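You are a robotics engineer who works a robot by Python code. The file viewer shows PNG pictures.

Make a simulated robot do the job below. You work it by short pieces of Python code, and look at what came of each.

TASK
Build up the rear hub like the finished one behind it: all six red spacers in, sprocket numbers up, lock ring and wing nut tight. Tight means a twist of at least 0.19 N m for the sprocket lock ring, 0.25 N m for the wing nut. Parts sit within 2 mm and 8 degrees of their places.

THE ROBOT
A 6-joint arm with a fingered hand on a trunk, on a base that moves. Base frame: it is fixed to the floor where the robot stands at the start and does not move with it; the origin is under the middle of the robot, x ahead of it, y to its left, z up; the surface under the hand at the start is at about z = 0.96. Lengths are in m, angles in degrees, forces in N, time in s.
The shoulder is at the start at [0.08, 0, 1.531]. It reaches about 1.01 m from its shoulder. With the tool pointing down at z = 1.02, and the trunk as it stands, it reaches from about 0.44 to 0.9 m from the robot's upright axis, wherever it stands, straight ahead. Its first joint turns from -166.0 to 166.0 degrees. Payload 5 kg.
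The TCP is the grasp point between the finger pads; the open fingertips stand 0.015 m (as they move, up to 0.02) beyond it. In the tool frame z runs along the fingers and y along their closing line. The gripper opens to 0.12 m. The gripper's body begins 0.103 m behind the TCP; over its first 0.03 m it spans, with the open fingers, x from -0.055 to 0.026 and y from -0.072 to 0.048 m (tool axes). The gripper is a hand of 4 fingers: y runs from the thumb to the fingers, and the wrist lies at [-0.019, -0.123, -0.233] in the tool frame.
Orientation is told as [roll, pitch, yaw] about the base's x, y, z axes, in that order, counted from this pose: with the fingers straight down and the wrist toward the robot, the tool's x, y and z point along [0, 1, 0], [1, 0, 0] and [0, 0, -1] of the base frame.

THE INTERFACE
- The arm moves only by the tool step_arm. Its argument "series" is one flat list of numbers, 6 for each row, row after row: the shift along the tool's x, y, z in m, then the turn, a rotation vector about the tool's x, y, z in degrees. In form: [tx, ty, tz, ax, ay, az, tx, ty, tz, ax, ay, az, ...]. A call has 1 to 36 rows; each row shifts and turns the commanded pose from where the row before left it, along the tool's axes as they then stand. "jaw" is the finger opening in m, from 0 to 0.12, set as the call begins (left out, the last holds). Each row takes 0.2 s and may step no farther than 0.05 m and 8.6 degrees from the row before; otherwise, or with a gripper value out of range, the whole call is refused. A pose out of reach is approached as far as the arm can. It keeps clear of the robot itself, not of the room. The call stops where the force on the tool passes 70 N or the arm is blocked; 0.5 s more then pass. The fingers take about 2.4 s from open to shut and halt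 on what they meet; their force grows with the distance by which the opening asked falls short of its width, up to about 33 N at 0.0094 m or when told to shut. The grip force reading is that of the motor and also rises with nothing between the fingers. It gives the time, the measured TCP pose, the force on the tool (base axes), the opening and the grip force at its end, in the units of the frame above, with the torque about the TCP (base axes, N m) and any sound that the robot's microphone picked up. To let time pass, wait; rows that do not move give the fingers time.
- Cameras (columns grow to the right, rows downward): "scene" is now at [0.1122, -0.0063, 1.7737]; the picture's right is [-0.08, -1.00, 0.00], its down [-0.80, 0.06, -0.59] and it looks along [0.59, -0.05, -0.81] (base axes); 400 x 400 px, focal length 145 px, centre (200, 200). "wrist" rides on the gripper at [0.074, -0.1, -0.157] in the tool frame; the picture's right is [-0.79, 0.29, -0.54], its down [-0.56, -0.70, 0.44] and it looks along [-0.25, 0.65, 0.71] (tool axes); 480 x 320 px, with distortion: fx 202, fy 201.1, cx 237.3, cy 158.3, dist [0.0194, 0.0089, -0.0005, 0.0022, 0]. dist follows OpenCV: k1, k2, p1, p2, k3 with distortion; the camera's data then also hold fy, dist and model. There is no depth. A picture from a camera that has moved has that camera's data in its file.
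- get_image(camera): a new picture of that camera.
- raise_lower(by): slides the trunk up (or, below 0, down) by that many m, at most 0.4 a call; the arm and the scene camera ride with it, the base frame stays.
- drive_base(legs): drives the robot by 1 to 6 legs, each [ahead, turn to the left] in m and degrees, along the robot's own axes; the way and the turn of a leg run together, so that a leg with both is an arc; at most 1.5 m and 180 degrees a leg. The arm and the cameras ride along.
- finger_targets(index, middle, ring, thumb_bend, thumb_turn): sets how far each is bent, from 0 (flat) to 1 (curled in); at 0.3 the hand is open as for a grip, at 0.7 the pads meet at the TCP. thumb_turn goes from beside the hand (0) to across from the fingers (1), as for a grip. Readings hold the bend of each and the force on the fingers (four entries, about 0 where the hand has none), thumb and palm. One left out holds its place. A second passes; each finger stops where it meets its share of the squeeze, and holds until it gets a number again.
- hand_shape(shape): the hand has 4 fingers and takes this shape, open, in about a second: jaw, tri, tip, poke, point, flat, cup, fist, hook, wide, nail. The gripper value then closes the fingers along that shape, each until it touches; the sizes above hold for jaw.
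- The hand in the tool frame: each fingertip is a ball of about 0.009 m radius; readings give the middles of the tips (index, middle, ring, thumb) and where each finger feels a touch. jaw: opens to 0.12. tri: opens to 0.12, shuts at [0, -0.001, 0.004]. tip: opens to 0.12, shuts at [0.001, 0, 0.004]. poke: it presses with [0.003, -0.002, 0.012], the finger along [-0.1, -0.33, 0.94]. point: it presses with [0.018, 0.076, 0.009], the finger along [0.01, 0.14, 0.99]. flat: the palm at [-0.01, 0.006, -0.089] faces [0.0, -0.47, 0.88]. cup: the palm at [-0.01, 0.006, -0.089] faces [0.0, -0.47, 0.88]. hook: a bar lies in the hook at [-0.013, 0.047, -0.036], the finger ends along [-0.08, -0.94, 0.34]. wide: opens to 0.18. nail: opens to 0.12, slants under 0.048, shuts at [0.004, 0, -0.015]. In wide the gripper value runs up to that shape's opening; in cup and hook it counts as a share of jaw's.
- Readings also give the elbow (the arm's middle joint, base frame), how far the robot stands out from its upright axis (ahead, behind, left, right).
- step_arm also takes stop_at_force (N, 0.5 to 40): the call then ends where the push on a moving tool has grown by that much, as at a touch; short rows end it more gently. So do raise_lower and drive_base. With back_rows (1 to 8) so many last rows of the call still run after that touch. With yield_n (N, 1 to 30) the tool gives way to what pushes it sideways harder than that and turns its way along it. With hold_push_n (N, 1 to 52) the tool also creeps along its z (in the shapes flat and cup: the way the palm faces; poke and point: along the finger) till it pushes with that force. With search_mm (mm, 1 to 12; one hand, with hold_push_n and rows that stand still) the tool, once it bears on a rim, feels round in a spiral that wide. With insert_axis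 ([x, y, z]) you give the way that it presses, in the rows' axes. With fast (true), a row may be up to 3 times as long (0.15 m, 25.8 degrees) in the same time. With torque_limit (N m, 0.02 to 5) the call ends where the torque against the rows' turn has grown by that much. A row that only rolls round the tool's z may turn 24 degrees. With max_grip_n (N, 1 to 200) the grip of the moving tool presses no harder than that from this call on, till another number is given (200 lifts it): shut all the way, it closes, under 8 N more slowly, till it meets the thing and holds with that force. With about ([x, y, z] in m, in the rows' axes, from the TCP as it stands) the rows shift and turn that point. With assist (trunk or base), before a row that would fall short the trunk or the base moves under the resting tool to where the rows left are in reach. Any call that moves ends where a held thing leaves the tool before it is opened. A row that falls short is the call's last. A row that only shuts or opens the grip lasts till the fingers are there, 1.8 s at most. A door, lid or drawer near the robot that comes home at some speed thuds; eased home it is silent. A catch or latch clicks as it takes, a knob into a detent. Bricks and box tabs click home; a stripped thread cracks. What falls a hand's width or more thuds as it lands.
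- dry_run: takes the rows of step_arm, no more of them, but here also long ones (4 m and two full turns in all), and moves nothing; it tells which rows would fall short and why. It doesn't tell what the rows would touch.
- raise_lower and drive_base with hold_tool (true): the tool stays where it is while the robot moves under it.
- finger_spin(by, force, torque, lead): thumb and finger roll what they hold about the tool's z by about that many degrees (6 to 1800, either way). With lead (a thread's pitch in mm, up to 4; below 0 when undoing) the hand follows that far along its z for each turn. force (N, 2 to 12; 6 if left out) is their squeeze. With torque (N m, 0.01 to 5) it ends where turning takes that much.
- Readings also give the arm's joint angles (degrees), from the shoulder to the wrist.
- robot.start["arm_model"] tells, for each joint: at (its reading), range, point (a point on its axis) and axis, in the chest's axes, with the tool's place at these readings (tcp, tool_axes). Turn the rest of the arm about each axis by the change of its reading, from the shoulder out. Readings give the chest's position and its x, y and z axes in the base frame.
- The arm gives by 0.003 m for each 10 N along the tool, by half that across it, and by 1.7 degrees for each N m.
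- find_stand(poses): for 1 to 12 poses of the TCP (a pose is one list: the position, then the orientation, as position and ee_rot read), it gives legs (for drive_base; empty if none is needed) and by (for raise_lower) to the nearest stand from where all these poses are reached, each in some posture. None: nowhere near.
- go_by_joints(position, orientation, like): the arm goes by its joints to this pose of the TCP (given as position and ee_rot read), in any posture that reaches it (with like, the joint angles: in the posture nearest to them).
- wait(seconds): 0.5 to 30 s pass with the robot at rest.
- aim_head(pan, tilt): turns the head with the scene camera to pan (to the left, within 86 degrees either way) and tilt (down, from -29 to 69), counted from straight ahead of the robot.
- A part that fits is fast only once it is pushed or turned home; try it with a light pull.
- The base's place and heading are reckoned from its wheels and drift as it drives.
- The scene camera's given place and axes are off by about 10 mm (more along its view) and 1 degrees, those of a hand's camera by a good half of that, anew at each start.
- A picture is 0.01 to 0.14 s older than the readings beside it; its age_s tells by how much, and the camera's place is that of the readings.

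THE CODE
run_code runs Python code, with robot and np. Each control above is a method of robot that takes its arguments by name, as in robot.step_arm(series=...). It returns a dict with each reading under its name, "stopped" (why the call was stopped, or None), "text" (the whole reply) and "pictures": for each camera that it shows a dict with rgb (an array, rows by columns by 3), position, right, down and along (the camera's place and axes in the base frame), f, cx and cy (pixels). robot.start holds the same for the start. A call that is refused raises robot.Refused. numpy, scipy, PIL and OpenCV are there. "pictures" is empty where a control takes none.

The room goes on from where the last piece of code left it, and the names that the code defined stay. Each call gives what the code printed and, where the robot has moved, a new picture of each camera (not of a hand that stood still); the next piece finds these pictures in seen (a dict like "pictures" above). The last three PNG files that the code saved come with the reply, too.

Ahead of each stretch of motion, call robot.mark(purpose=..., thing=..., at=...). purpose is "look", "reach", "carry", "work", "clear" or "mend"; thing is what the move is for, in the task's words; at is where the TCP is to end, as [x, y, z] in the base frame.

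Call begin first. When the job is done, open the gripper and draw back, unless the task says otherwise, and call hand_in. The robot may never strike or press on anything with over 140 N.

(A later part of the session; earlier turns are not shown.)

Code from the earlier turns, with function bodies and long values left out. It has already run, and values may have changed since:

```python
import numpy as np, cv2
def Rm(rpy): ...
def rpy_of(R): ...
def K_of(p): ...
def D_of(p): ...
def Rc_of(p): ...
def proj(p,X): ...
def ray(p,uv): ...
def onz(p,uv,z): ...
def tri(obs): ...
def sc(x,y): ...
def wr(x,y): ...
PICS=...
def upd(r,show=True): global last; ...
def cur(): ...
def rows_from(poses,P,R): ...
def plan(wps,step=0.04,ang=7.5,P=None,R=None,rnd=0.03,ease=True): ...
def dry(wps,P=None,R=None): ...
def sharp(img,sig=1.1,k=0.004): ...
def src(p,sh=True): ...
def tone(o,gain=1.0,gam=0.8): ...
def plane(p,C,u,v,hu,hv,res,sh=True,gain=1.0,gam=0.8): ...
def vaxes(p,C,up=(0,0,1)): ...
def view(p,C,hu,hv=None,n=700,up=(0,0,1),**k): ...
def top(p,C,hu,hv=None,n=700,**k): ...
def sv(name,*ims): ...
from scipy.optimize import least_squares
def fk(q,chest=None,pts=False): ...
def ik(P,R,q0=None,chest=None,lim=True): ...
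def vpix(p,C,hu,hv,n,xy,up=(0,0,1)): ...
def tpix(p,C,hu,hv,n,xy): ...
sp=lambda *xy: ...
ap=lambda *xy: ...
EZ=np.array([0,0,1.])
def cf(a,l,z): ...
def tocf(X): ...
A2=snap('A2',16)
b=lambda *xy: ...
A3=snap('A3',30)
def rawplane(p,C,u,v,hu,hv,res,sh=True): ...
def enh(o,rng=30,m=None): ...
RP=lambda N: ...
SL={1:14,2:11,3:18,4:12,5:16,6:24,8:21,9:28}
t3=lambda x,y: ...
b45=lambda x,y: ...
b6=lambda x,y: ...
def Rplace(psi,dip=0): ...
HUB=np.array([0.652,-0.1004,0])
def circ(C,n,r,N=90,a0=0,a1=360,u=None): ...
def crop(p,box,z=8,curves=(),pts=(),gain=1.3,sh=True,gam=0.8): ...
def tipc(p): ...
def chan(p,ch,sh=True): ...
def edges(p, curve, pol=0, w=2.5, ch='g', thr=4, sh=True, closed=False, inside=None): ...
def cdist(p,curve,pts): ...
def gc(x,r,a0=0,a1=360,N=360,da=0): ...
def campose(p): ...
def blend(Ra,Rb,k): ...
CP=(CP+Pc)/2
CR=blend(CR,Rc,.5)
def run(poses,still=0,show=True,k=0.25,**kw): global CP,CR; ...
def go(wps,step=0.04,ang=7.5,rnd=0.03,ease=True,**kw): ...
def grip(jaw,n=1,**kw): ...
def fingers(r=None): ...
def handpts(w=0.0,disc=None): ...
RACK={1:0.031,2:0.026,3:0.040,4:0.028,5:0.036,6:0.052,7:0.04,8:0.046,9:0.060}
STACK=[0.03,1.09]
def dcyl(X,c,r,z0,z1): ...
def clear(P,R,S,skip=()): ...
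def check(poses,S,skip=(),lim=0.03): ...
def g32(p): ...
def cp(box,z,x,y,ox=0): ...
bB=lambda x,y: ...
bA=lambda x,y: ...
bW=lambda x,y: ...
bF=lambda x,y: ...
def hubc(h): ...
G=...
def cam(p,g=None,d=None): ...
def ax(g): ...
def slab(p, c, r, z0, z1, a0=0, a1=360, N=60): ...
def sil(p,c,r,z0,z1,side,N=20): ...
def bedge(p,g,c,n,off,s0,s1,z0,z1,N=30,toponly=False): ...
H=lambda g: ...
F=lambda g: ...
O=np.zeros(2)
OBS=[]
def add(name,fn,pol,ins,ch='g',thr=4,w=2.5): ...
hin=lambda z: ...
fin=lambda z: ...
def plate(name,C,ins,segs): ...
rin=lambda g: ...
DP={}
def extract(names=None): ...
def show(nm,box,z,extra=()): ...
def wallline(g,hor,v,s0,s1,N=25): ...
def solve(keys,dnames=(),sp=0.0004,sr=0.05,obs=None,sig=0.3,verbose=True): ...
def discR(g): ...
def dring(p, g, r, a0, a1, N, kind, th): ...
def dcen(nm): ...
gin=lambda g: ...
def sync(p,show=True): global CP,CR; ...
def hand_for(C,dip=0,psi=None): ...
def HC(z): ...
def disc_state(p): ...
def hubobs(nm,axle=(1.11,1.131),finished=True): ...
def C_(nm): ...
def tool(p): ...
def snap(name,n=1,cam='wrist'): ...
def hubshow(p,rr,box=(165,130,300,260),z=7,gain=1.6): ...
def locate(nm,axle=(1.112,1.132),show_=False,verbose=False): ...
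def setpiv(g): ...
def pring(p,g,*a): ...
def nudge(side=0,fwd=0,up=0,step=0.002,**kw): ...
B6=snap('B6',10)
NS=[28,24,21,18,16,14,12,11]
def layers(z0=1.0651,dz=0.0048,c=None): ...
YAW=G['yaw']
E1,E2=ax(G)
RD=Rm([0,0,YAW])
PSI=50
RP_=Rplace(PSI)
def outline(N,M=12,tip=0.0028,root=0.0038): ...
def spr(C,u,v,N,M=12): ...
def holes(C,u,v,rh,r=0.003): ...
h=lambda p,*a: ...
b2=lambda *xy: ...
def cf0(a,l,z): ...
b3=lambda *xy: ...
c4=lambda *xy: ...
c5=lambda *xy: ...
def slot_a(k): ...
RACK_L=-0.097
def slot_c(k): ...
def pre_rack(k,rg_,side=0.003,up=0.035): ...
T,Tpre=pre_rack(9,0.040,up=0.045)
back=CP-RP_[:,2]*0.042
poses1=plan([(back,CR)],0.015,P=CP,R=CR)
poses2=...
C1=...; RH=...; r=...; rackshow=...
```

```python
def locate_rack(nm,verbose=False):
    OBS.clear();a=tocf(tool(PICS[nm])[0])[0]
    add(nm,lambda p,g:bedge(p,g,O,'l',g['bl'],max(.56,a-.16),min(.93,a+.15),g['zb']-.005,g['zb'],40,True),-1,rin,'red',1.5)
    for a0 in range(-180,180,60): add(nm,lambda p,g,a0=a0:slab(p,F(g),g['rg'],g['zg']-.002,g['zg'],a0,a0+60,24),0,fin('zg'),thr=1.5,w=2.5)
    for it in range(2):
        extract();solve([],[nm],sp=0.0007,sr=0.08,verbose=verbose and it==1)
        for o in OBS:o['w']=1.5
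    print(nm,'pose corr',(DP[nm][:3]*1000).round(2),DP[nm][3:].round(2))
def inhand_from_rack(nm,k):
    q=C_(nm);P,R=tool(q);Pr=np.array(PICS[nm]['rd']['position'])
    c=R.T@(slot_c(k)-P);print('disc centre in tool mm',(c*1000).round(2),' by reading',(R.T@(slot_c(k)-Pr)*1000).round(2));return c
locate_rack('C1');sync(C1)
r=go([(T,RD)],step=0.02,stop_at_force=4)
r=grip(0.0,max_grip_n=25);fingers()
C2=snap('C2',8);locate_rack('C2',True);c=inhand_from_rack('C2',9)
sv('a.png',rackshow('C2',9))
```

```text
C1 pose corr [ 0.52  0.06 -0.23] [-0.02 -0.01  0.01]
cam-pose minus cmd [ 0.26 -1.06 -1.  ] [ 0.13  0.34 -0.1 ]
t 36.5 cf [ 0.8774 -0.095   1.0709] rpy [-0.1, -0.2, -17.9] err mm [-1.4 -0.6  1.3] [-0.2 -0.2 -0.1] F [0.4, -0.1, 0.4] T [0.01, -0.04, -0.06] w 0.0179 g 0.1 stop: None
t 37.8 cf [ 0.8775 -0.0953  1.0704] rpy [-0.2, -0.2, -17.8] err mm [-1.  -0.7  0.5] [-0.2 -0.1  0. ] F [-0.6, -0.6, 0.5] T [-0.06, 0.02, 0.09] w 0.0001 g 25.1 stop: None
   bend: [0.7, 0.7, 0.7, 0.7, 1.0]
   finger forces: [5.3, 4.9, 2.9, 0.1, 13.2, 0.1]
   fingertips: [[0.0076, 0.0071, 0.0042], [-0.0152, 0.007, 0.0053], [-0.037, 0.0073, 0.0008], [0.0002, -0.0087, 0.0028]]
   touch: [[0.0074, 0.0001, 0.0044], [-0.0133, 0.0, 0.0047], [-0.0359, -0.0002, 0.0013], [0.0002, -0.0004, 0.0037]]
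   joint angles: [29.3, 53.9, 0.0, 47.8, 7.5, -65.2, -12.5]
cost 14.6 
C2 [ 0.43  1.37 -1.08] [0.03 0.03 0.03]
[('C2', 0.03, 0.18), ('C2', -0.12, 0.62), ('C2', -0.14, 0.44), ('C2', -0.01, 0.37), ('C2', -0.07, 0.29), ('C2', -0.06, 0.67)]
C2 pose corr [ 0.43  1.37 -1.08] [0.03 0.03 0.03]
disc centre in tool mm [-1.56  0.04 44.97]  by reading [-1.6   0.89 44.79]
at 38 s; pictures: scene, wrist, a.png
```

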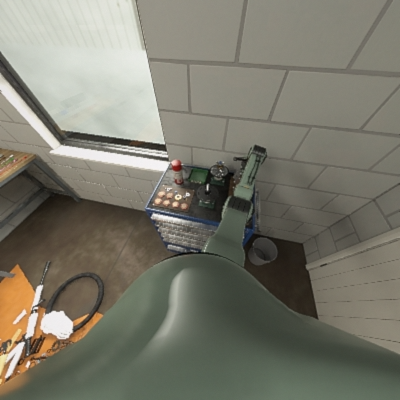

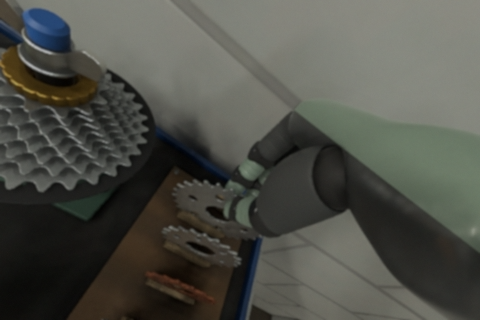

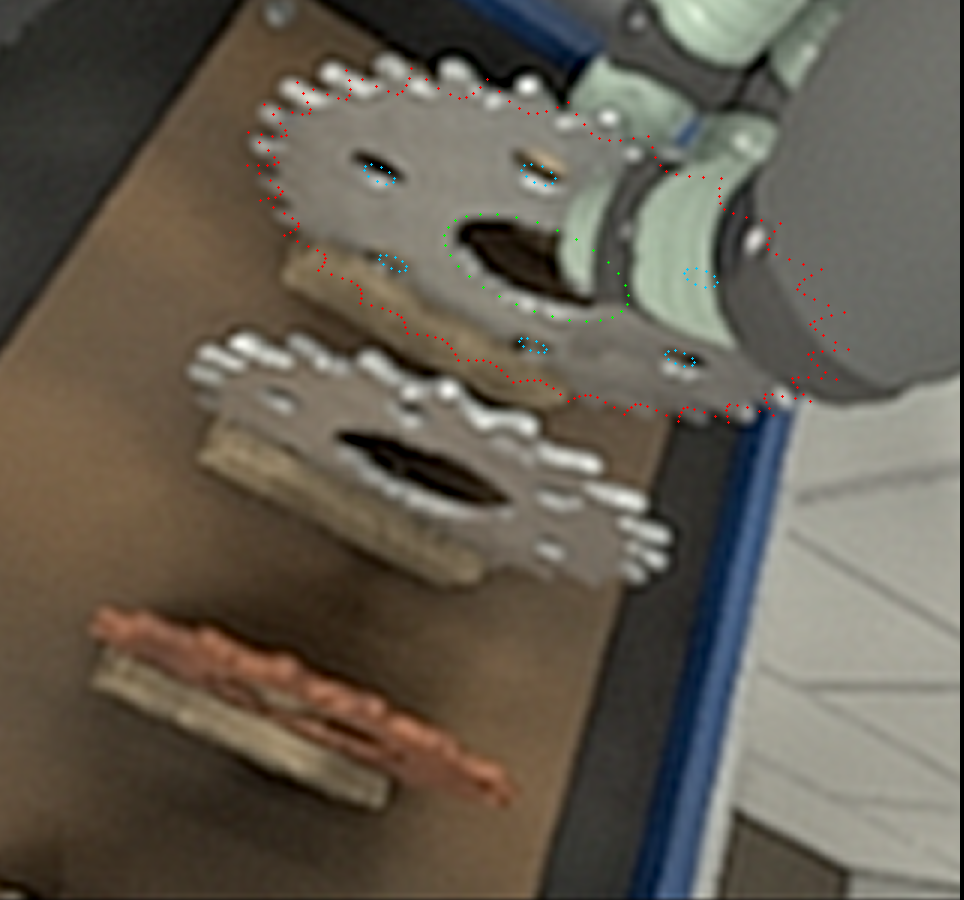

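```python
def set_inhand(c,t_x=0.,t_z=3.):
    G.update(px=c[0],pl=c[2]-0.003,py=0.0008,t_x=t_x,t_z=t_z);setpiv(G)
def carry_path(k,zend,dip,N,clear_top=None):
    rr=RP(N)+0.003
    tops=[0.9689+2*v-0.003 for kk,v in RACK.items() if kk!=k]
    zc=max(tops+[1.0])+0.022+rr+G['dz']   # TCP height at which the disc clears the rack
    zc=max(zc,CP[2]+0.06)
    a,l,_=tocf(CP)
    poses=plan([(CP+EZ*0.028,RD)],0.014,P=CP,R=CR,ease=False)
    P1,R1=hand_for(HC(1.175),dip)
    mid=(cf(a,l,0)+P1*[1,1,0])/2+EZ*max(zc+0.015,1.21)
    poses+=plan([(cf(a,l,zc),RD),(mid,blend(RD,R1,0.45)),(P1,R1)],0.04,8.0,P=poses[-1][0],R=RD,rnd=0.025)
    poses+=plan([hand_for(HC(zend),dip)],0.02,8.0,P=P1,R=R1)
    return poses
sync(C2);set_inhand(c,-2.,3.);RACK.pop(9)
poses=carry_path(9,1.111,4,28)
S=handpts(0,([G['dx'],G['dy'],G['dz']],discR(G)[:,1],0.06))
check(poses[:-5],S,lim=0.04)
robot.mark(purpose='carry',thing='28 tooth sprocket',at=list(hand_for(HC(1.082),4)[0]))
r=run(poses);fingers()
C3=snap('C3',10);locate('C3',axle=(1.116,1.133));disc_state(C3)
def sprcur(q,N,g=None):
    g=setpiv(dict(g or G));P,R=tool(q);D=R@discR(g);c=P+R@np.array([g['dx'],g['dy'],g['dz']])-D[:,1]*0.0009
    a=np.radians(g.get('t_y',0));u=-D[:,2]*np.cos(a)+D[:,0]*np.sin(a);v=np.cross(D[:,1],u)
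    out=[spr(c,u,v,N,8),circ(c,D[:,1],0.0185,40)]
    if N>=18: out.append(holes(c,u,v,RH[N]))
    return out
q=C_('C3')
sv('a.png',crop(q,(165,160,290,260),7,sprcur(q,28),gain=1.2),crop(q,(165,160,290,260),5,gain=1.2))
```

```text
cam-pose minus cmd [-0.18 -1.05  0.64] [-0.16 -0.03  0.05]
rows 25 near: {'table': (0.008, 0), 'fin': (0.022, 10), 'hub': (0.015, 18), 's8': (0.021, 0)} ik err 0.0 q end [  35.   13.    0.  122.   46. -102.  135.] max dq [1. 4. 0. 4. 3. 5. 8.]
t 44.2 cf [0.6237 0.0687 1.1145] rpy [59.5, 86.5, -88.2] err mm [ 0.6  0.5 -0.3] [ 0.1 -0.2  0. ] F [-0.9, -0.7, -1.5] T [-0.04, 0.04, 0.01] w 0.0001 g 25.3 stop: None
   bend: [0.7, 0.71, 0.71, 0.7, 1.0]
   finger forces: [14.2, 6.8, 2.0, 0.0, 22.1, 0.0]
   fingertips: [[0.0086, 0.0089, 0.0054], [-0.0135, 0.0062, 0.0033], [-0.0353, 0.0045, -0.0007], [0.0012, -0.0067, 0.003]]
   touch: [[0.0097, 0.0028, 0.0049], [-0.0132, 0.0006, 0.0041], [-0.0337, -0.0023, -0.0018], [0.0, 0.0002, 0.0029]]
   joint angles: [34.6, 8.0, 0.0, 116.2, 44.9, -94.3, 127.6]
C3 pose corr [-0.68 -0.56  0.22] [-0.1  -0.06  0.07]
disc centre off axis (side,fwd) mm [-1.75  1.54] z 1.1099 normal [ 0.1 -3.8]
at 44 s; pictures: scene, wrist, a.png
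```

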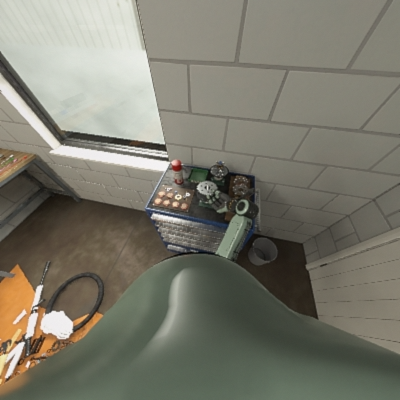

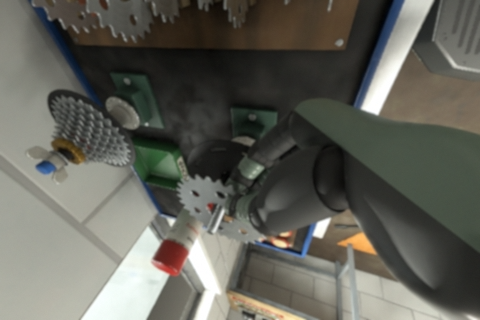

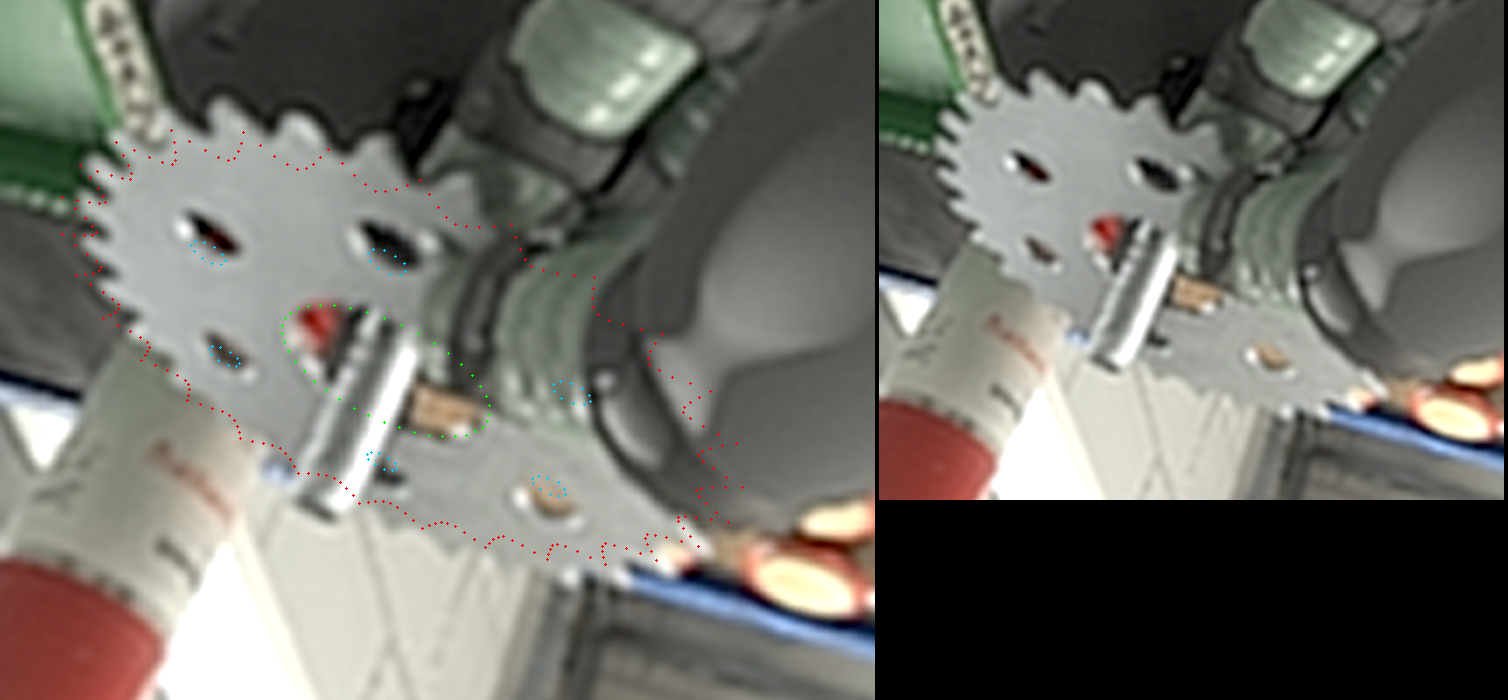

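```python
G['t_y']=0.
def feats(q,N,g):
    g=setpiv(dict(g));P,R=tool(q);D=R@discR(g);c=P+R@np.array([g['dx'],g['dy'],g['dz']])
    a=np.radians(g['t_y']);u=-D[:,2]*np.cos(a)+D[:,0]*np.sin(a);v=np.cross(D[:,1],u)
    f=lambda r,A:c+r*(np.cos(A)[:,None]*u+np.sin(A)[:,None]*v)
    return {'h':f(RH.get(N,0.02),np.radians(np.arange(30,360,60)))-D[:,1]*0.0006,'t':f(RP(N)+0.0023,np.arange(N)*2*np.pi/N),'c':c[None]}
def fitpicks(nm,N,picks,box,z,pl0=None,px0=None,spl=0.0007):
    q=C_(nm);pl0=G['pl'] if pl0 is None else pl0;px0=G['px'] if px0 is None else px0
    keys=['px','pl','py','t_x','t_z','t_y'];sc_=np.array([.001]*3+[1.]*3);x0=np.array([G[k] for k in keys])
    P=[(k,cp(box,z,x,y)) for k,x,y in picks]
    def res(y):
        g=dict(G);g.update(zip(keys,x0+y*sc_));f={k:proj(q,v) for k,v in feats(q,N,g).items()}
        e=[]
        for k,uv in P:
            d=f[k]-uv;e+=list(d[np.argmin((d**2).sum(1))]/(0.4 if k=='h' else 0.6))
        return np.r_[e,(g['pl']-pl0)/spl,(g['px']-px0)/0.0015,(g['py']-0.0008)/0.0008,g['t_y']/3]
    o=least_squares(res,np.zeros(6),loss='soft_l1');G.update(zip(keys,x0+o.x*sc_));setpiv(G)
    print({k:round(G[k],4) for k in keys},'res',o.fun.round(1))
fitpicks('C3',28,[('h',207,233),('h',392,241),('h',230,355),('h',548,502),('h',383,473),('t',222,100),('t',300,114),('t',572,582),('t',625,580),('t',85,163),('t',75,200)],(165,160),7)
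disc_state(C3)
q=C_('C3')
sv('a.png',crop(q,(165,160,290,260),9,sprcur(q,28)+[circ(HC(1.0633),EZ,G['rg'],120)],gain=1.2))
```

```text
{'px': np.float64(-0.0005), 'pl': np.float64(0.0416), 'py': np.float64(0.0009), 't_x': np.float64(-1.3555), 't_z': np.float64(7.5952), 't_y': np.float64(5.2515)} res [-0.7  3.1 -9.  -0.2  0.7  1.8  0.3 -2.7  2.3  0.5  0.9  0.6  0.6  0.2 -3.2 -0.6 -2.7  0.4  0.5 -2.8 -0.  -3.  -0.5  0.7  0.1  1.8]
disc centre off axis (side,fwd) mm [-0.75  1.21] z 1.1104 normal [-4.5 -3.1]
at 44 s; pictures: a.png
```

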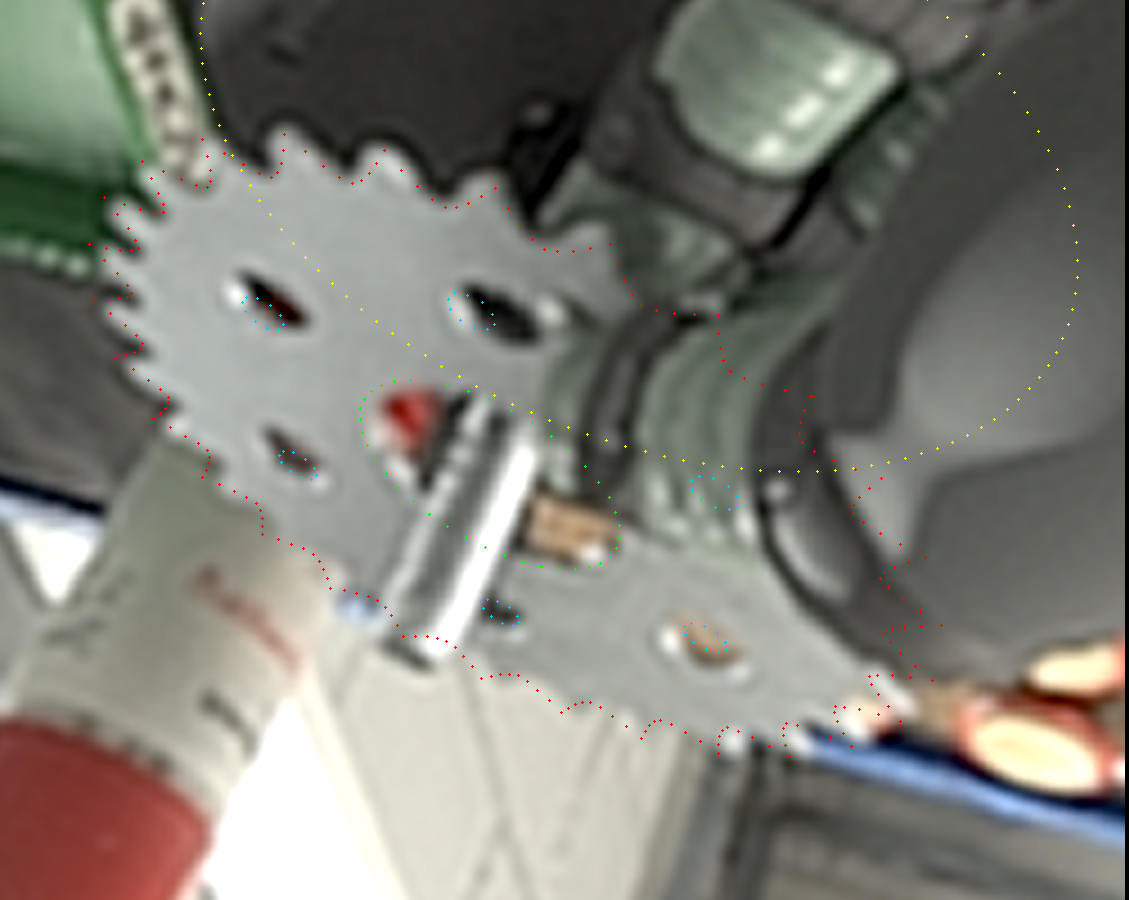

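```python
def dgeo(q,g):
    g=setpiv(dict(g));P,R=tool(q);D=R@discR(g);c=P+R@np.array([g['dx'],g['dy'],g['dz']])
    a=np.radians(g['t_y']);u=-D[:,2]*np.cos(a)+D[:,0]*np.sin(a);v=np.cross(D[:,1],u);return c,u,v,D[:,1]
RT=0.0023;RB=0.018
def fitpicks(nm,N,picks,box,z,pl0=None,px0=None,spl=0.0007,ox=0):
    q=C_(nm);pl0=G['pl'] if pl0 is None else pl0;px0=G['px'] if px0 is None else px0
    keys=['px','pl','py','t_x','t_z','t_y'];sc_=np.array([.001]*3+[1.]*3);x0=np.array([G[k] for k in keys])
    P={k:np.array([cp(box,z,x,y,ox) for kk,x,y in picks if kk==k]).reshape(-1,2) for k in'htb'}
    def res(y):
        g=dict(G);g.update(zip(keys,x0+y*sc_));c,u,v,n=dgeo(q,g);e=[]
        if len(P['h']):
            A=np.radians(np.arange(30,360,60));f=proj(q,c-n*0.0006+RH[N]*(np.cos(A)[:,None]*u+np.sin(A)[:,None]*v))
            for uv in P['h']:
                d=f-uv;e+=list(d[np.argmin((d**2).sum(1))]/0.4)
        if len(P['t']): e+=list(cdist(q,circ(c,n,RP(N)+RT,360),P['t'])/0.5)
        if len(P['b']): e+=list(cdist(q,circ(c-n*0.0009,n,RB,180),P['b'])/0.5)
        return np.r_[e,(g['pl']-pl0)/spl,(g['px']-px0)/0.0015,(g['py']-0.0008)/0.0008,g['t_y']/3]
    o=least_squares(res,np.zeros(6),loss='soft_l1');G.update(zip(keys,x0+o.x*sc_));setpiv(G)
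    print({k:round(float(G[k]),4) for k in keys},'res',o.fun.round(1))
def sprcur(q,N,g=None):
    c,u,v,n=dgeo(q,g or G)
    out=[circ(c,n,RP(N)+RT,100),circ(c-n*.0009,n,RB,40)]
    if N>=18: out.append(holes(c-n*.0009,u,v,RH[N],0.0035))
    return out
G.update(px=-0.0016,pl=0.0419,py=.0008,t_x=-1.,t_z=6.,t_y=0.)
fitpicks('C3',28,[('h',207,233),('h',392,241),('h',230,355),('h',548,502),('h',383,473),('t',222,100),('t',300,114),('t',572,582),('t',625,580),('t',85,163),('t',78,200),('t',455,554)],(165,160),7)
disc_state(C3)
sv('a.png',crop(q,(165,160,290,260),9,sprcur(q,28)+[circ(HC(1.0633),EZ,G['rg'],120)],gain=1.2))
```

```text
{'px': -0.0012, 'pl': 0.0411, 'py': 0.0015, 't_x': -0.7446, 't_z': 7.6116, 't_y': 1.6784} res [ 2.7  1.7 -1.8  1.3 -0.2 -0.4 -0.3 -1.6 -0.2 -0.5  0.2 -0.9  0.  -0.6  0.2  0.1 -0.5 -1.2  0.3  0.9  0.6]
disc centre off axis (side,fwd) mm [-1.39  0.69] z 1.1102 normal [-4.5 -2.5]
at 44 s; pictures: a.png
```

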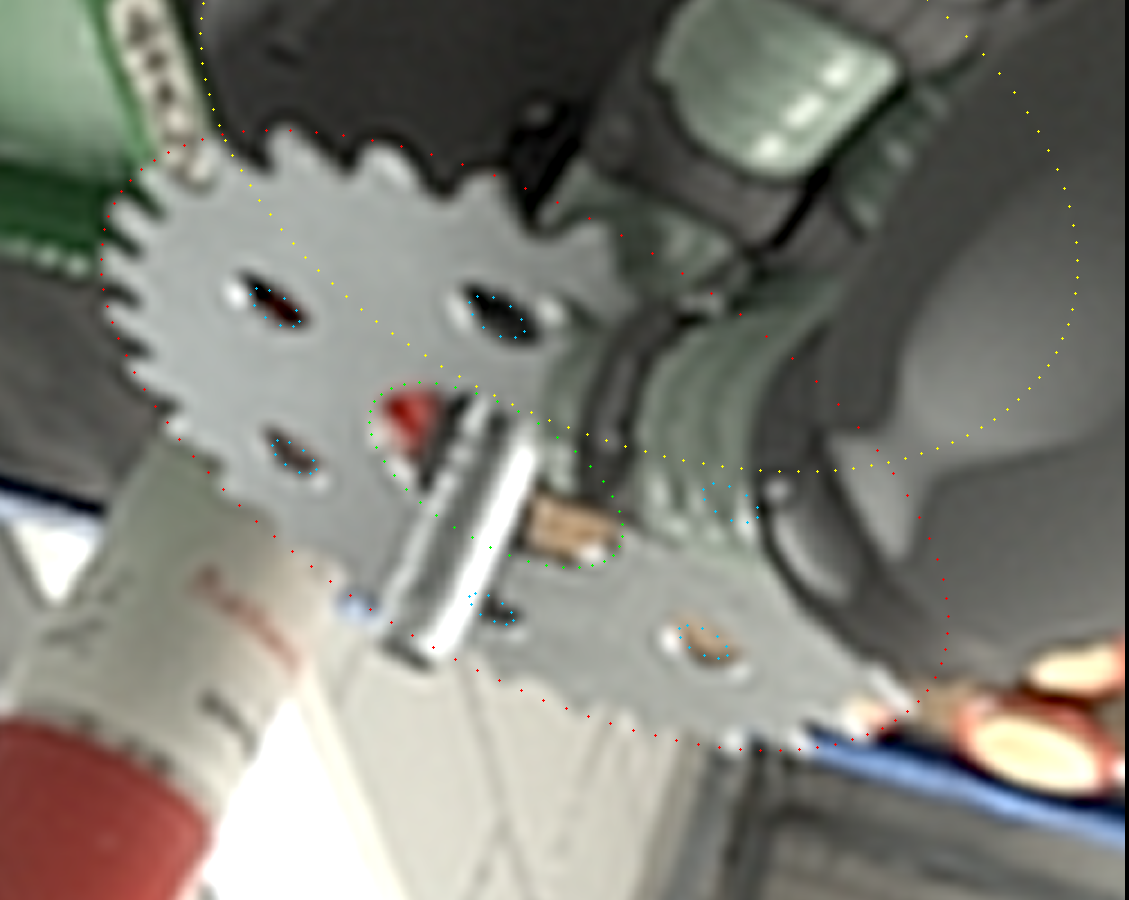

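```python
def HP(side,fwd,z): return HC(z)+RP_[:,0]*side/1000+RP_[:,2]*fwd/1000
def fine(wps,step=0.004,**kw):
    poses=[];P,R=CP,CR
    for w in wps:
        poses+=plan([w],step,3.0,P=P,R=R,ease=False);P,R=poses[-1]
    return run(poses,**kw)
G['pl']=0.0416;setpiv(G)
sync(C3);disc_state(C3)
r=fine([hand_for(HP(0,1.2,1.104),7),hand_for(HP(0,1.2,1.0955),7),hand_for(HP(0,-0.9,1.094),7),hand_for(HP(0,-0.4,1.088),4)],stop_at_force=4.5,still=2)
print(r.get('mean force'));fingers()
C4=snap('C4',10);locate('C4');disc_state(C4)
q=C_('C4')
sv('a.png',crop(q,(165,160,290,260),9,sprcur(q,28)+[circ(HC(G['z3']),EZ,0.017,40)],gain=1.2))
```

```text
cam-pose minus cmd [ 0.21  2.15 -1.18] [ 0.   -0.2   0.03]
disc centre off axis (side,fwd) mm [-1.39  1.21] z 1.1102 normal [-4.5 -2.5]
t 46.8 cf [0.6228 0.0669 1.1011] rpy [59.3, 81.1, -88.2] err mm [-0.5 -1.3  8.5] [-0.7  1.  -0. ] F [0.7, 0.2, 1.2] T [-0.06, -0.02, -0.01] w 0.0001 g 25.0 stop: stopped in row 10: the force on the tool changed by as much as was asked; the commanded pose now lies on the row's line, as far along as the tool got
None
   bend: [0.7, 0.71, 0.71, 0.71, 1.0]
   finger forces: [13.8, 7.4, 1.4, 0.0, 23.9, 0.1]
   fingertips: [[0.0089, 0.0082, 0.0043], [-0.0135, 0.0062, 0.0033], [-0.0361, 0.0049, -0.0012], [0.0012, -0.0067, 0.003]]
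   touch: [[0.0096, 0.0022, 0.0044], [-0.0131, 0.0001, 0.0041], [-0.0347, -0.0034, -0.0017], [-0.0004, -0.0018, 0.0041]]
   joint angles: [33.5, 6.8, 0.0, 116.7, 40.6, -92.6, 123.9]
C4 pose corr [ 0.4  -0.77 -0.01] [-0.06 -0.05 -0.04]
disc centre off axis (side,fwd) mm [-0.35 -1.36] z 1.0943 normal [ 0.  -5.2]
at 47 s; pictures: scene, wrist, a.png
```

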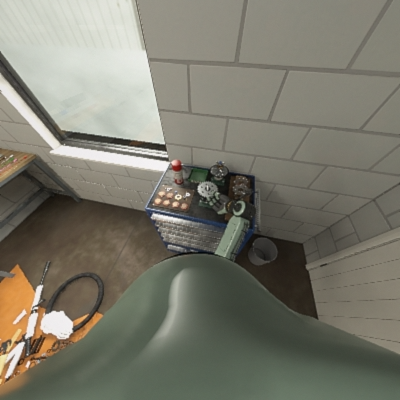

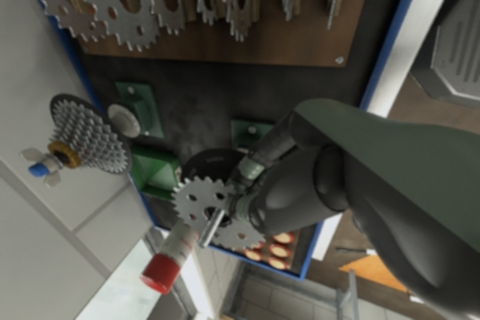

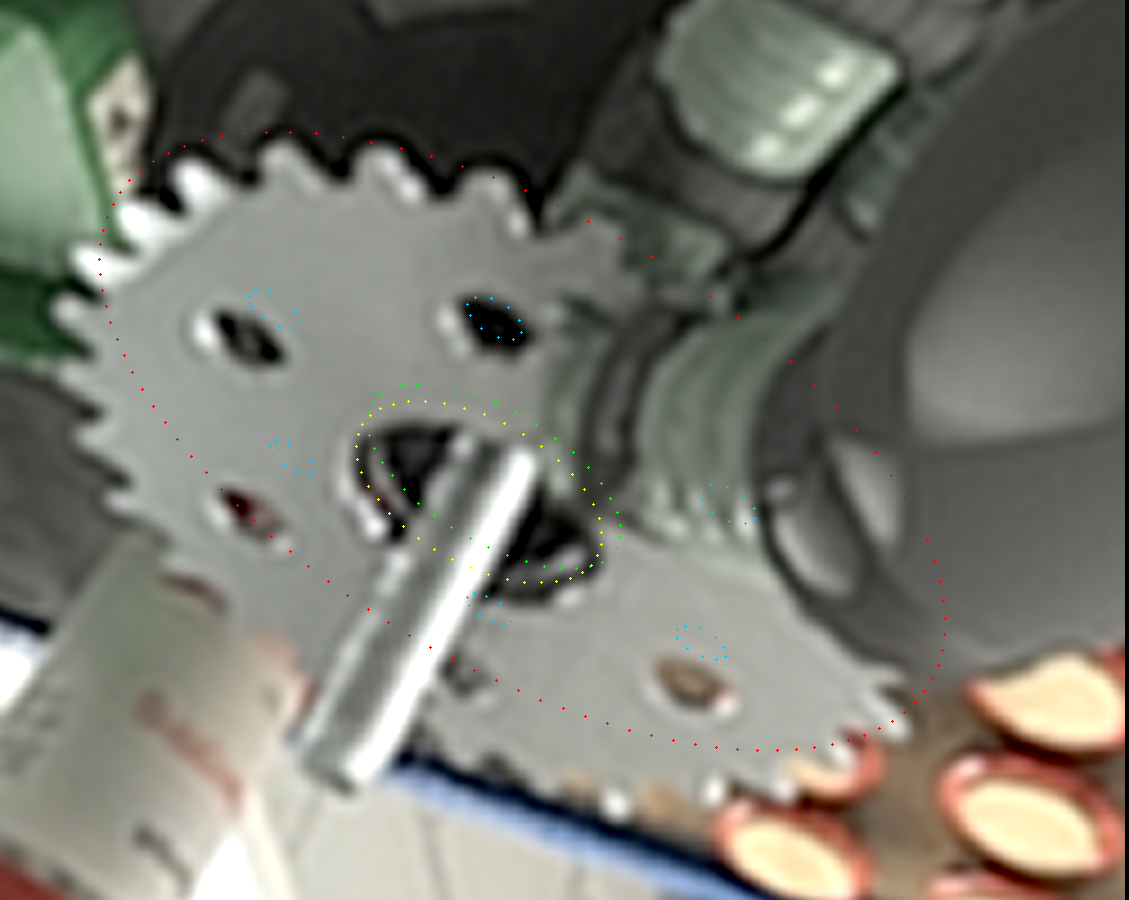

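```python
G.update(t_x=7.,t_z=7.)
fitpicks('C4',28,[('h',243,338),('h',487,322),('h',250,518),('h',460,680),('h',692,688),('t',285,135),('t',380,142),('t',187,157),('t',75,255),('t',55,308),('t',77,437),('t',615,815),('t',785,800),('t',905,737)],(165,160),9)
disc_state(C4)
sv('a.png',crop(q,(165,160,290,260),7,sprcur(q,28)+[circ(HC(G['z3']),EZ,0.017,40)],gain=1.2),crop(q,(195,195,240,240),14,gain=1.8))
c_,u,v,n=dgeo(q,G)
sv('b.png',plane(q,c_-n*.0009,-RP_[:,0],-(RP_[:,2]-n*(RP_[:,2]@n)),0.03,0.03,0.0001,gain=1.6),plane(C_('A3'),slot_c(6)-E1*.0009,-E2,-EZ,0.03,0.03,0.0001,gain=1.6))
```

```text
{'px': -0.0006, 'pl': 0.041, 'py': 0.0011, 't_x': 8.1247, 't_z': 8.4461, 't_y': 1.7908} res [ 1.1  1.5 -0.1  0.5  0.8  1.1 -0.7 -0.4 -1.6 -0.7  0.1 -0.7 -0.3 -0.6  0.4  0.1  0.5 -1.3  0.3 -0.8  0.4  0.3  0.6]
disc centre off axis (side,fwd) mm [-0.14 -1.84] z 1.1011 normal [-0.9  3.7]
at 47 s; pictures: a.png, b.png
```

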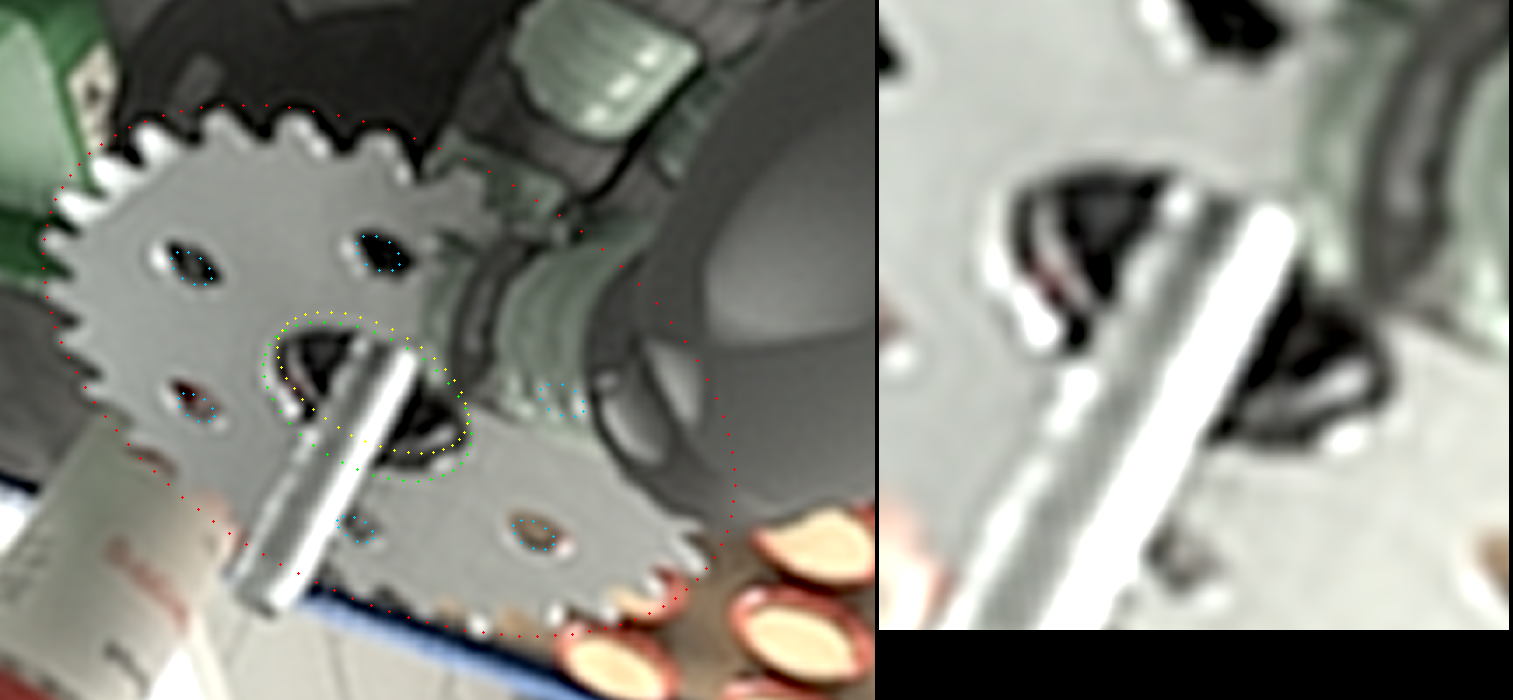

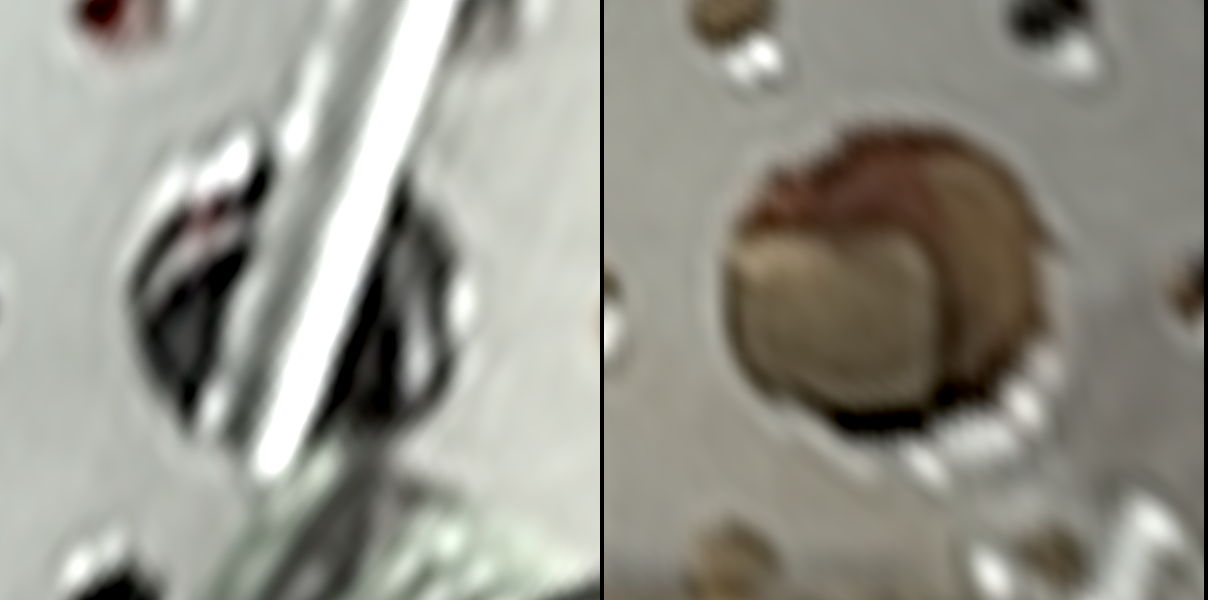

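```python
sv('a.png',top(C_('A1'),HC(1.0975),0.025,n=500,gain=2.6),top(C_('B1'),HC(1.0975),0.025,n=500,gain=2.2),view(C_('B6'),HC(1.085),0.03,n=500,gain=2.2))
sv('b.png',*[plane(C_(nm),slot_c(k)-E1*.0009,-E2,-EZ,0.03,0.03,0.00016,gain=1.6) for nm,k in(('A2',1),('A2',2),('A2',3),('A3',5))])
sv('c.png',view(C_('B1'),HC(1.08),0.035,n=700,gain=2.6),top(C_('B1'),HC(1.061),0.035,n=700,gain=2.0))
```

```text
at 47 s; pictures: a.png, b.png, c.png
```

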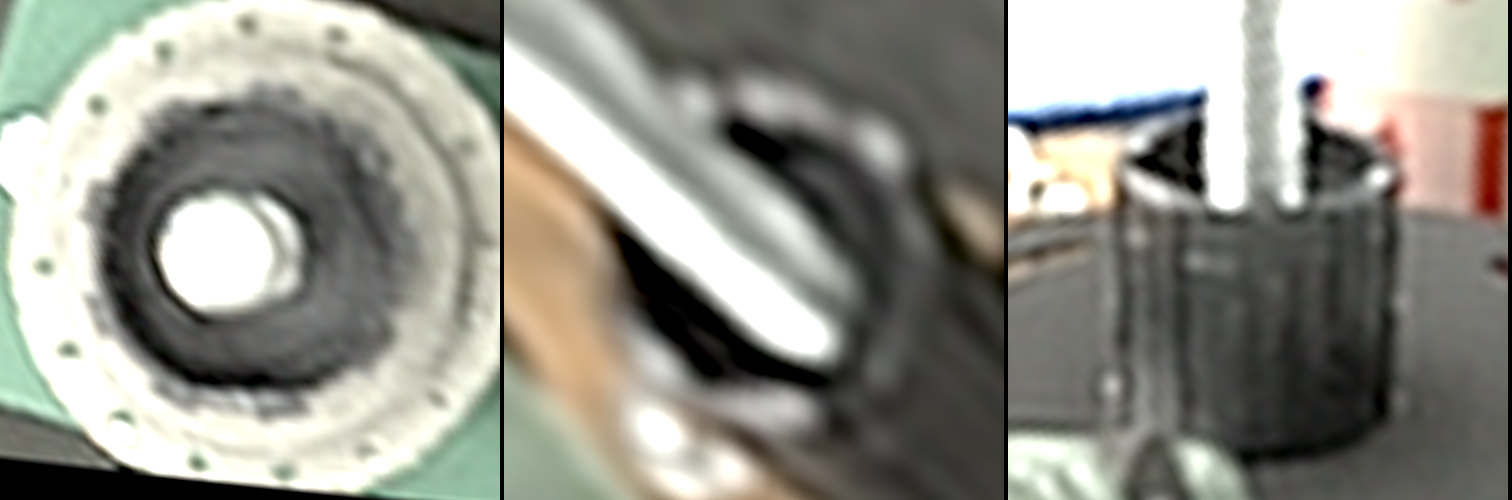

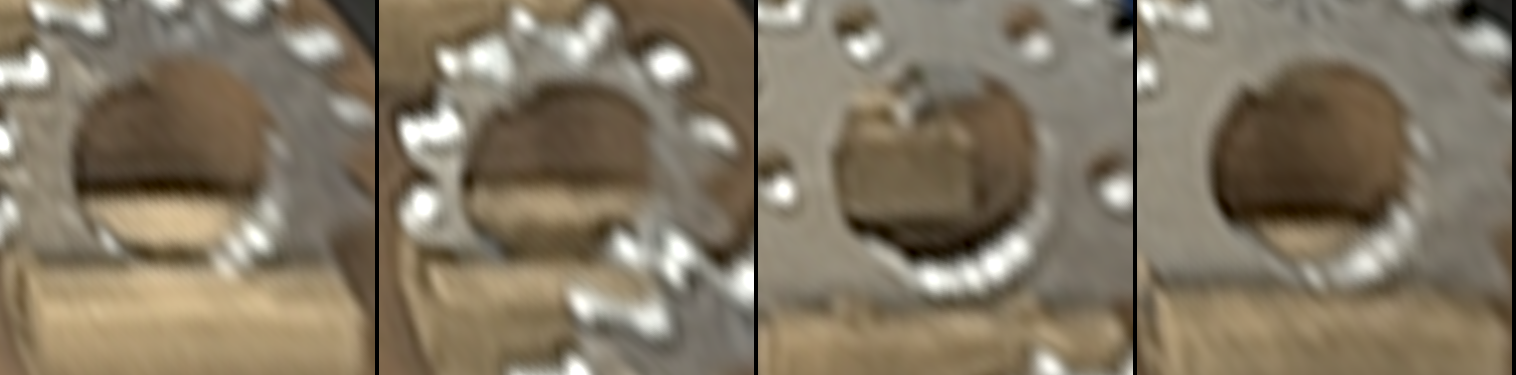

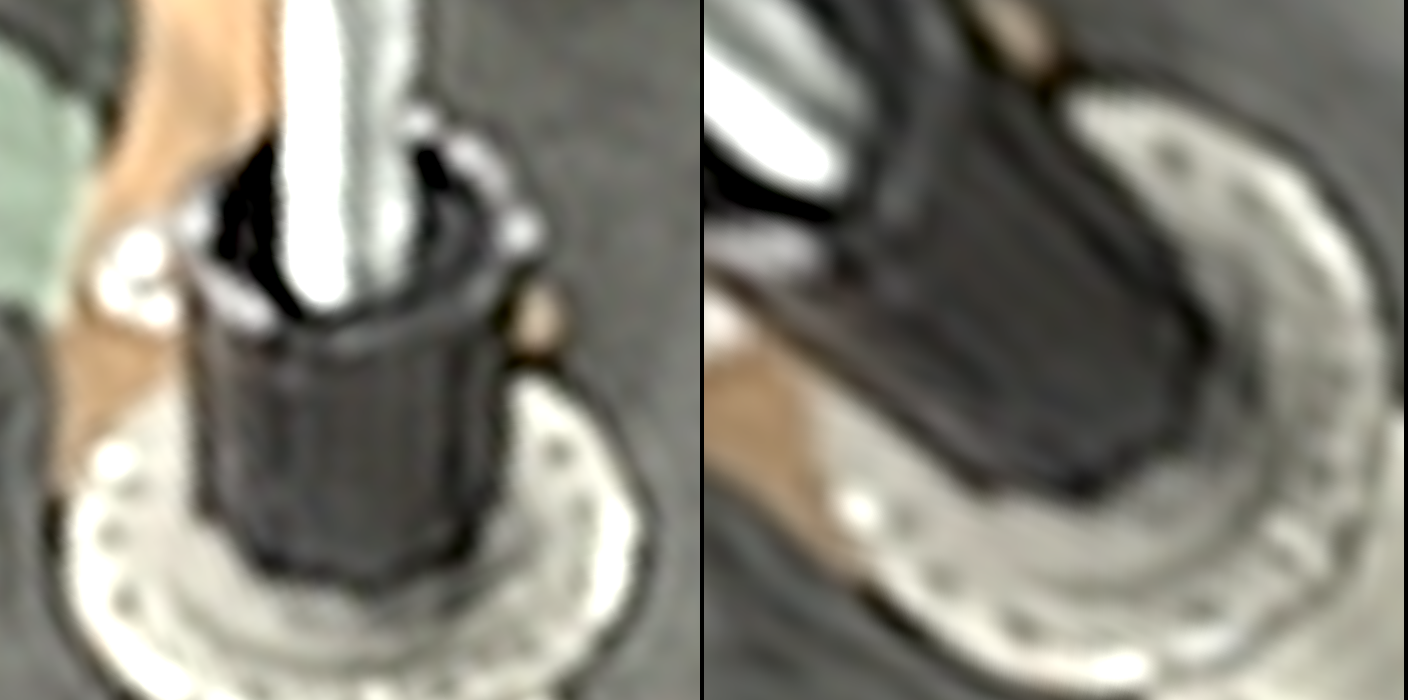

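```python
def polar(p,C,u,v,r0,r1,nr=200,na=1440,gain=1.5,raw=False):
    a=np.radians(np.arange(na)*360/na-180);r=np.linspace(r1,r0,nr)
    X=np.array(C)+r[:,None,None]*(np.cos(a)[None,:,None]*u+np.sin(a)[None,:,None]*v)
    uv=proj(p,X).astype(np.float32);o=cv2.remap(src(p),uv[...,0],uv[...,1],cv2.INTER_CUBIC)
    if raw: return o
    im=np.ascontiguousarray(tone(o,gain))
    for d in range(-180,180,30):
        x=int((d+180)*na/360);cv2.line(im,(x,0),(x,8),(255,255,0),1);cv2.putText(im,str(d),(x+2,20),0,0.4,(255,255,0),1)
    for rr in (0.016,0.018):
        y=int((r1-rr)/(r1-r0)*(nr-1))
        im[y,::12]=(0,255,255)
    return im
sv('a.png',np.vstack([polar(C_(nm),slot_c(k)-E1*.0009,EZ,E2,0.011,0.023,150) for nm,k in(('A2',1),('A2',3),('A3',5),('A3',6),('A2',2),('A3',4))]))
sv('b.png',np.vstack([polar(C_('A1'),HC(z),E1,E2,0.011,0.023,150,gain=g_) for z,g_ in((1.0975,2.2),(1.061,2.2))]+[polar(C_('B1'),HC(z),E1,E2,0.011,0.023,150,gain=2.2) for z in(1.0975,1.061)]+[polar(C_(nm),HC(1.0975),E1,E2,0.011,0.023,150,gain=2.2) for nm in('B5','B6')]))
```

```text
at 47 s; pictures: a.png, b.png
```

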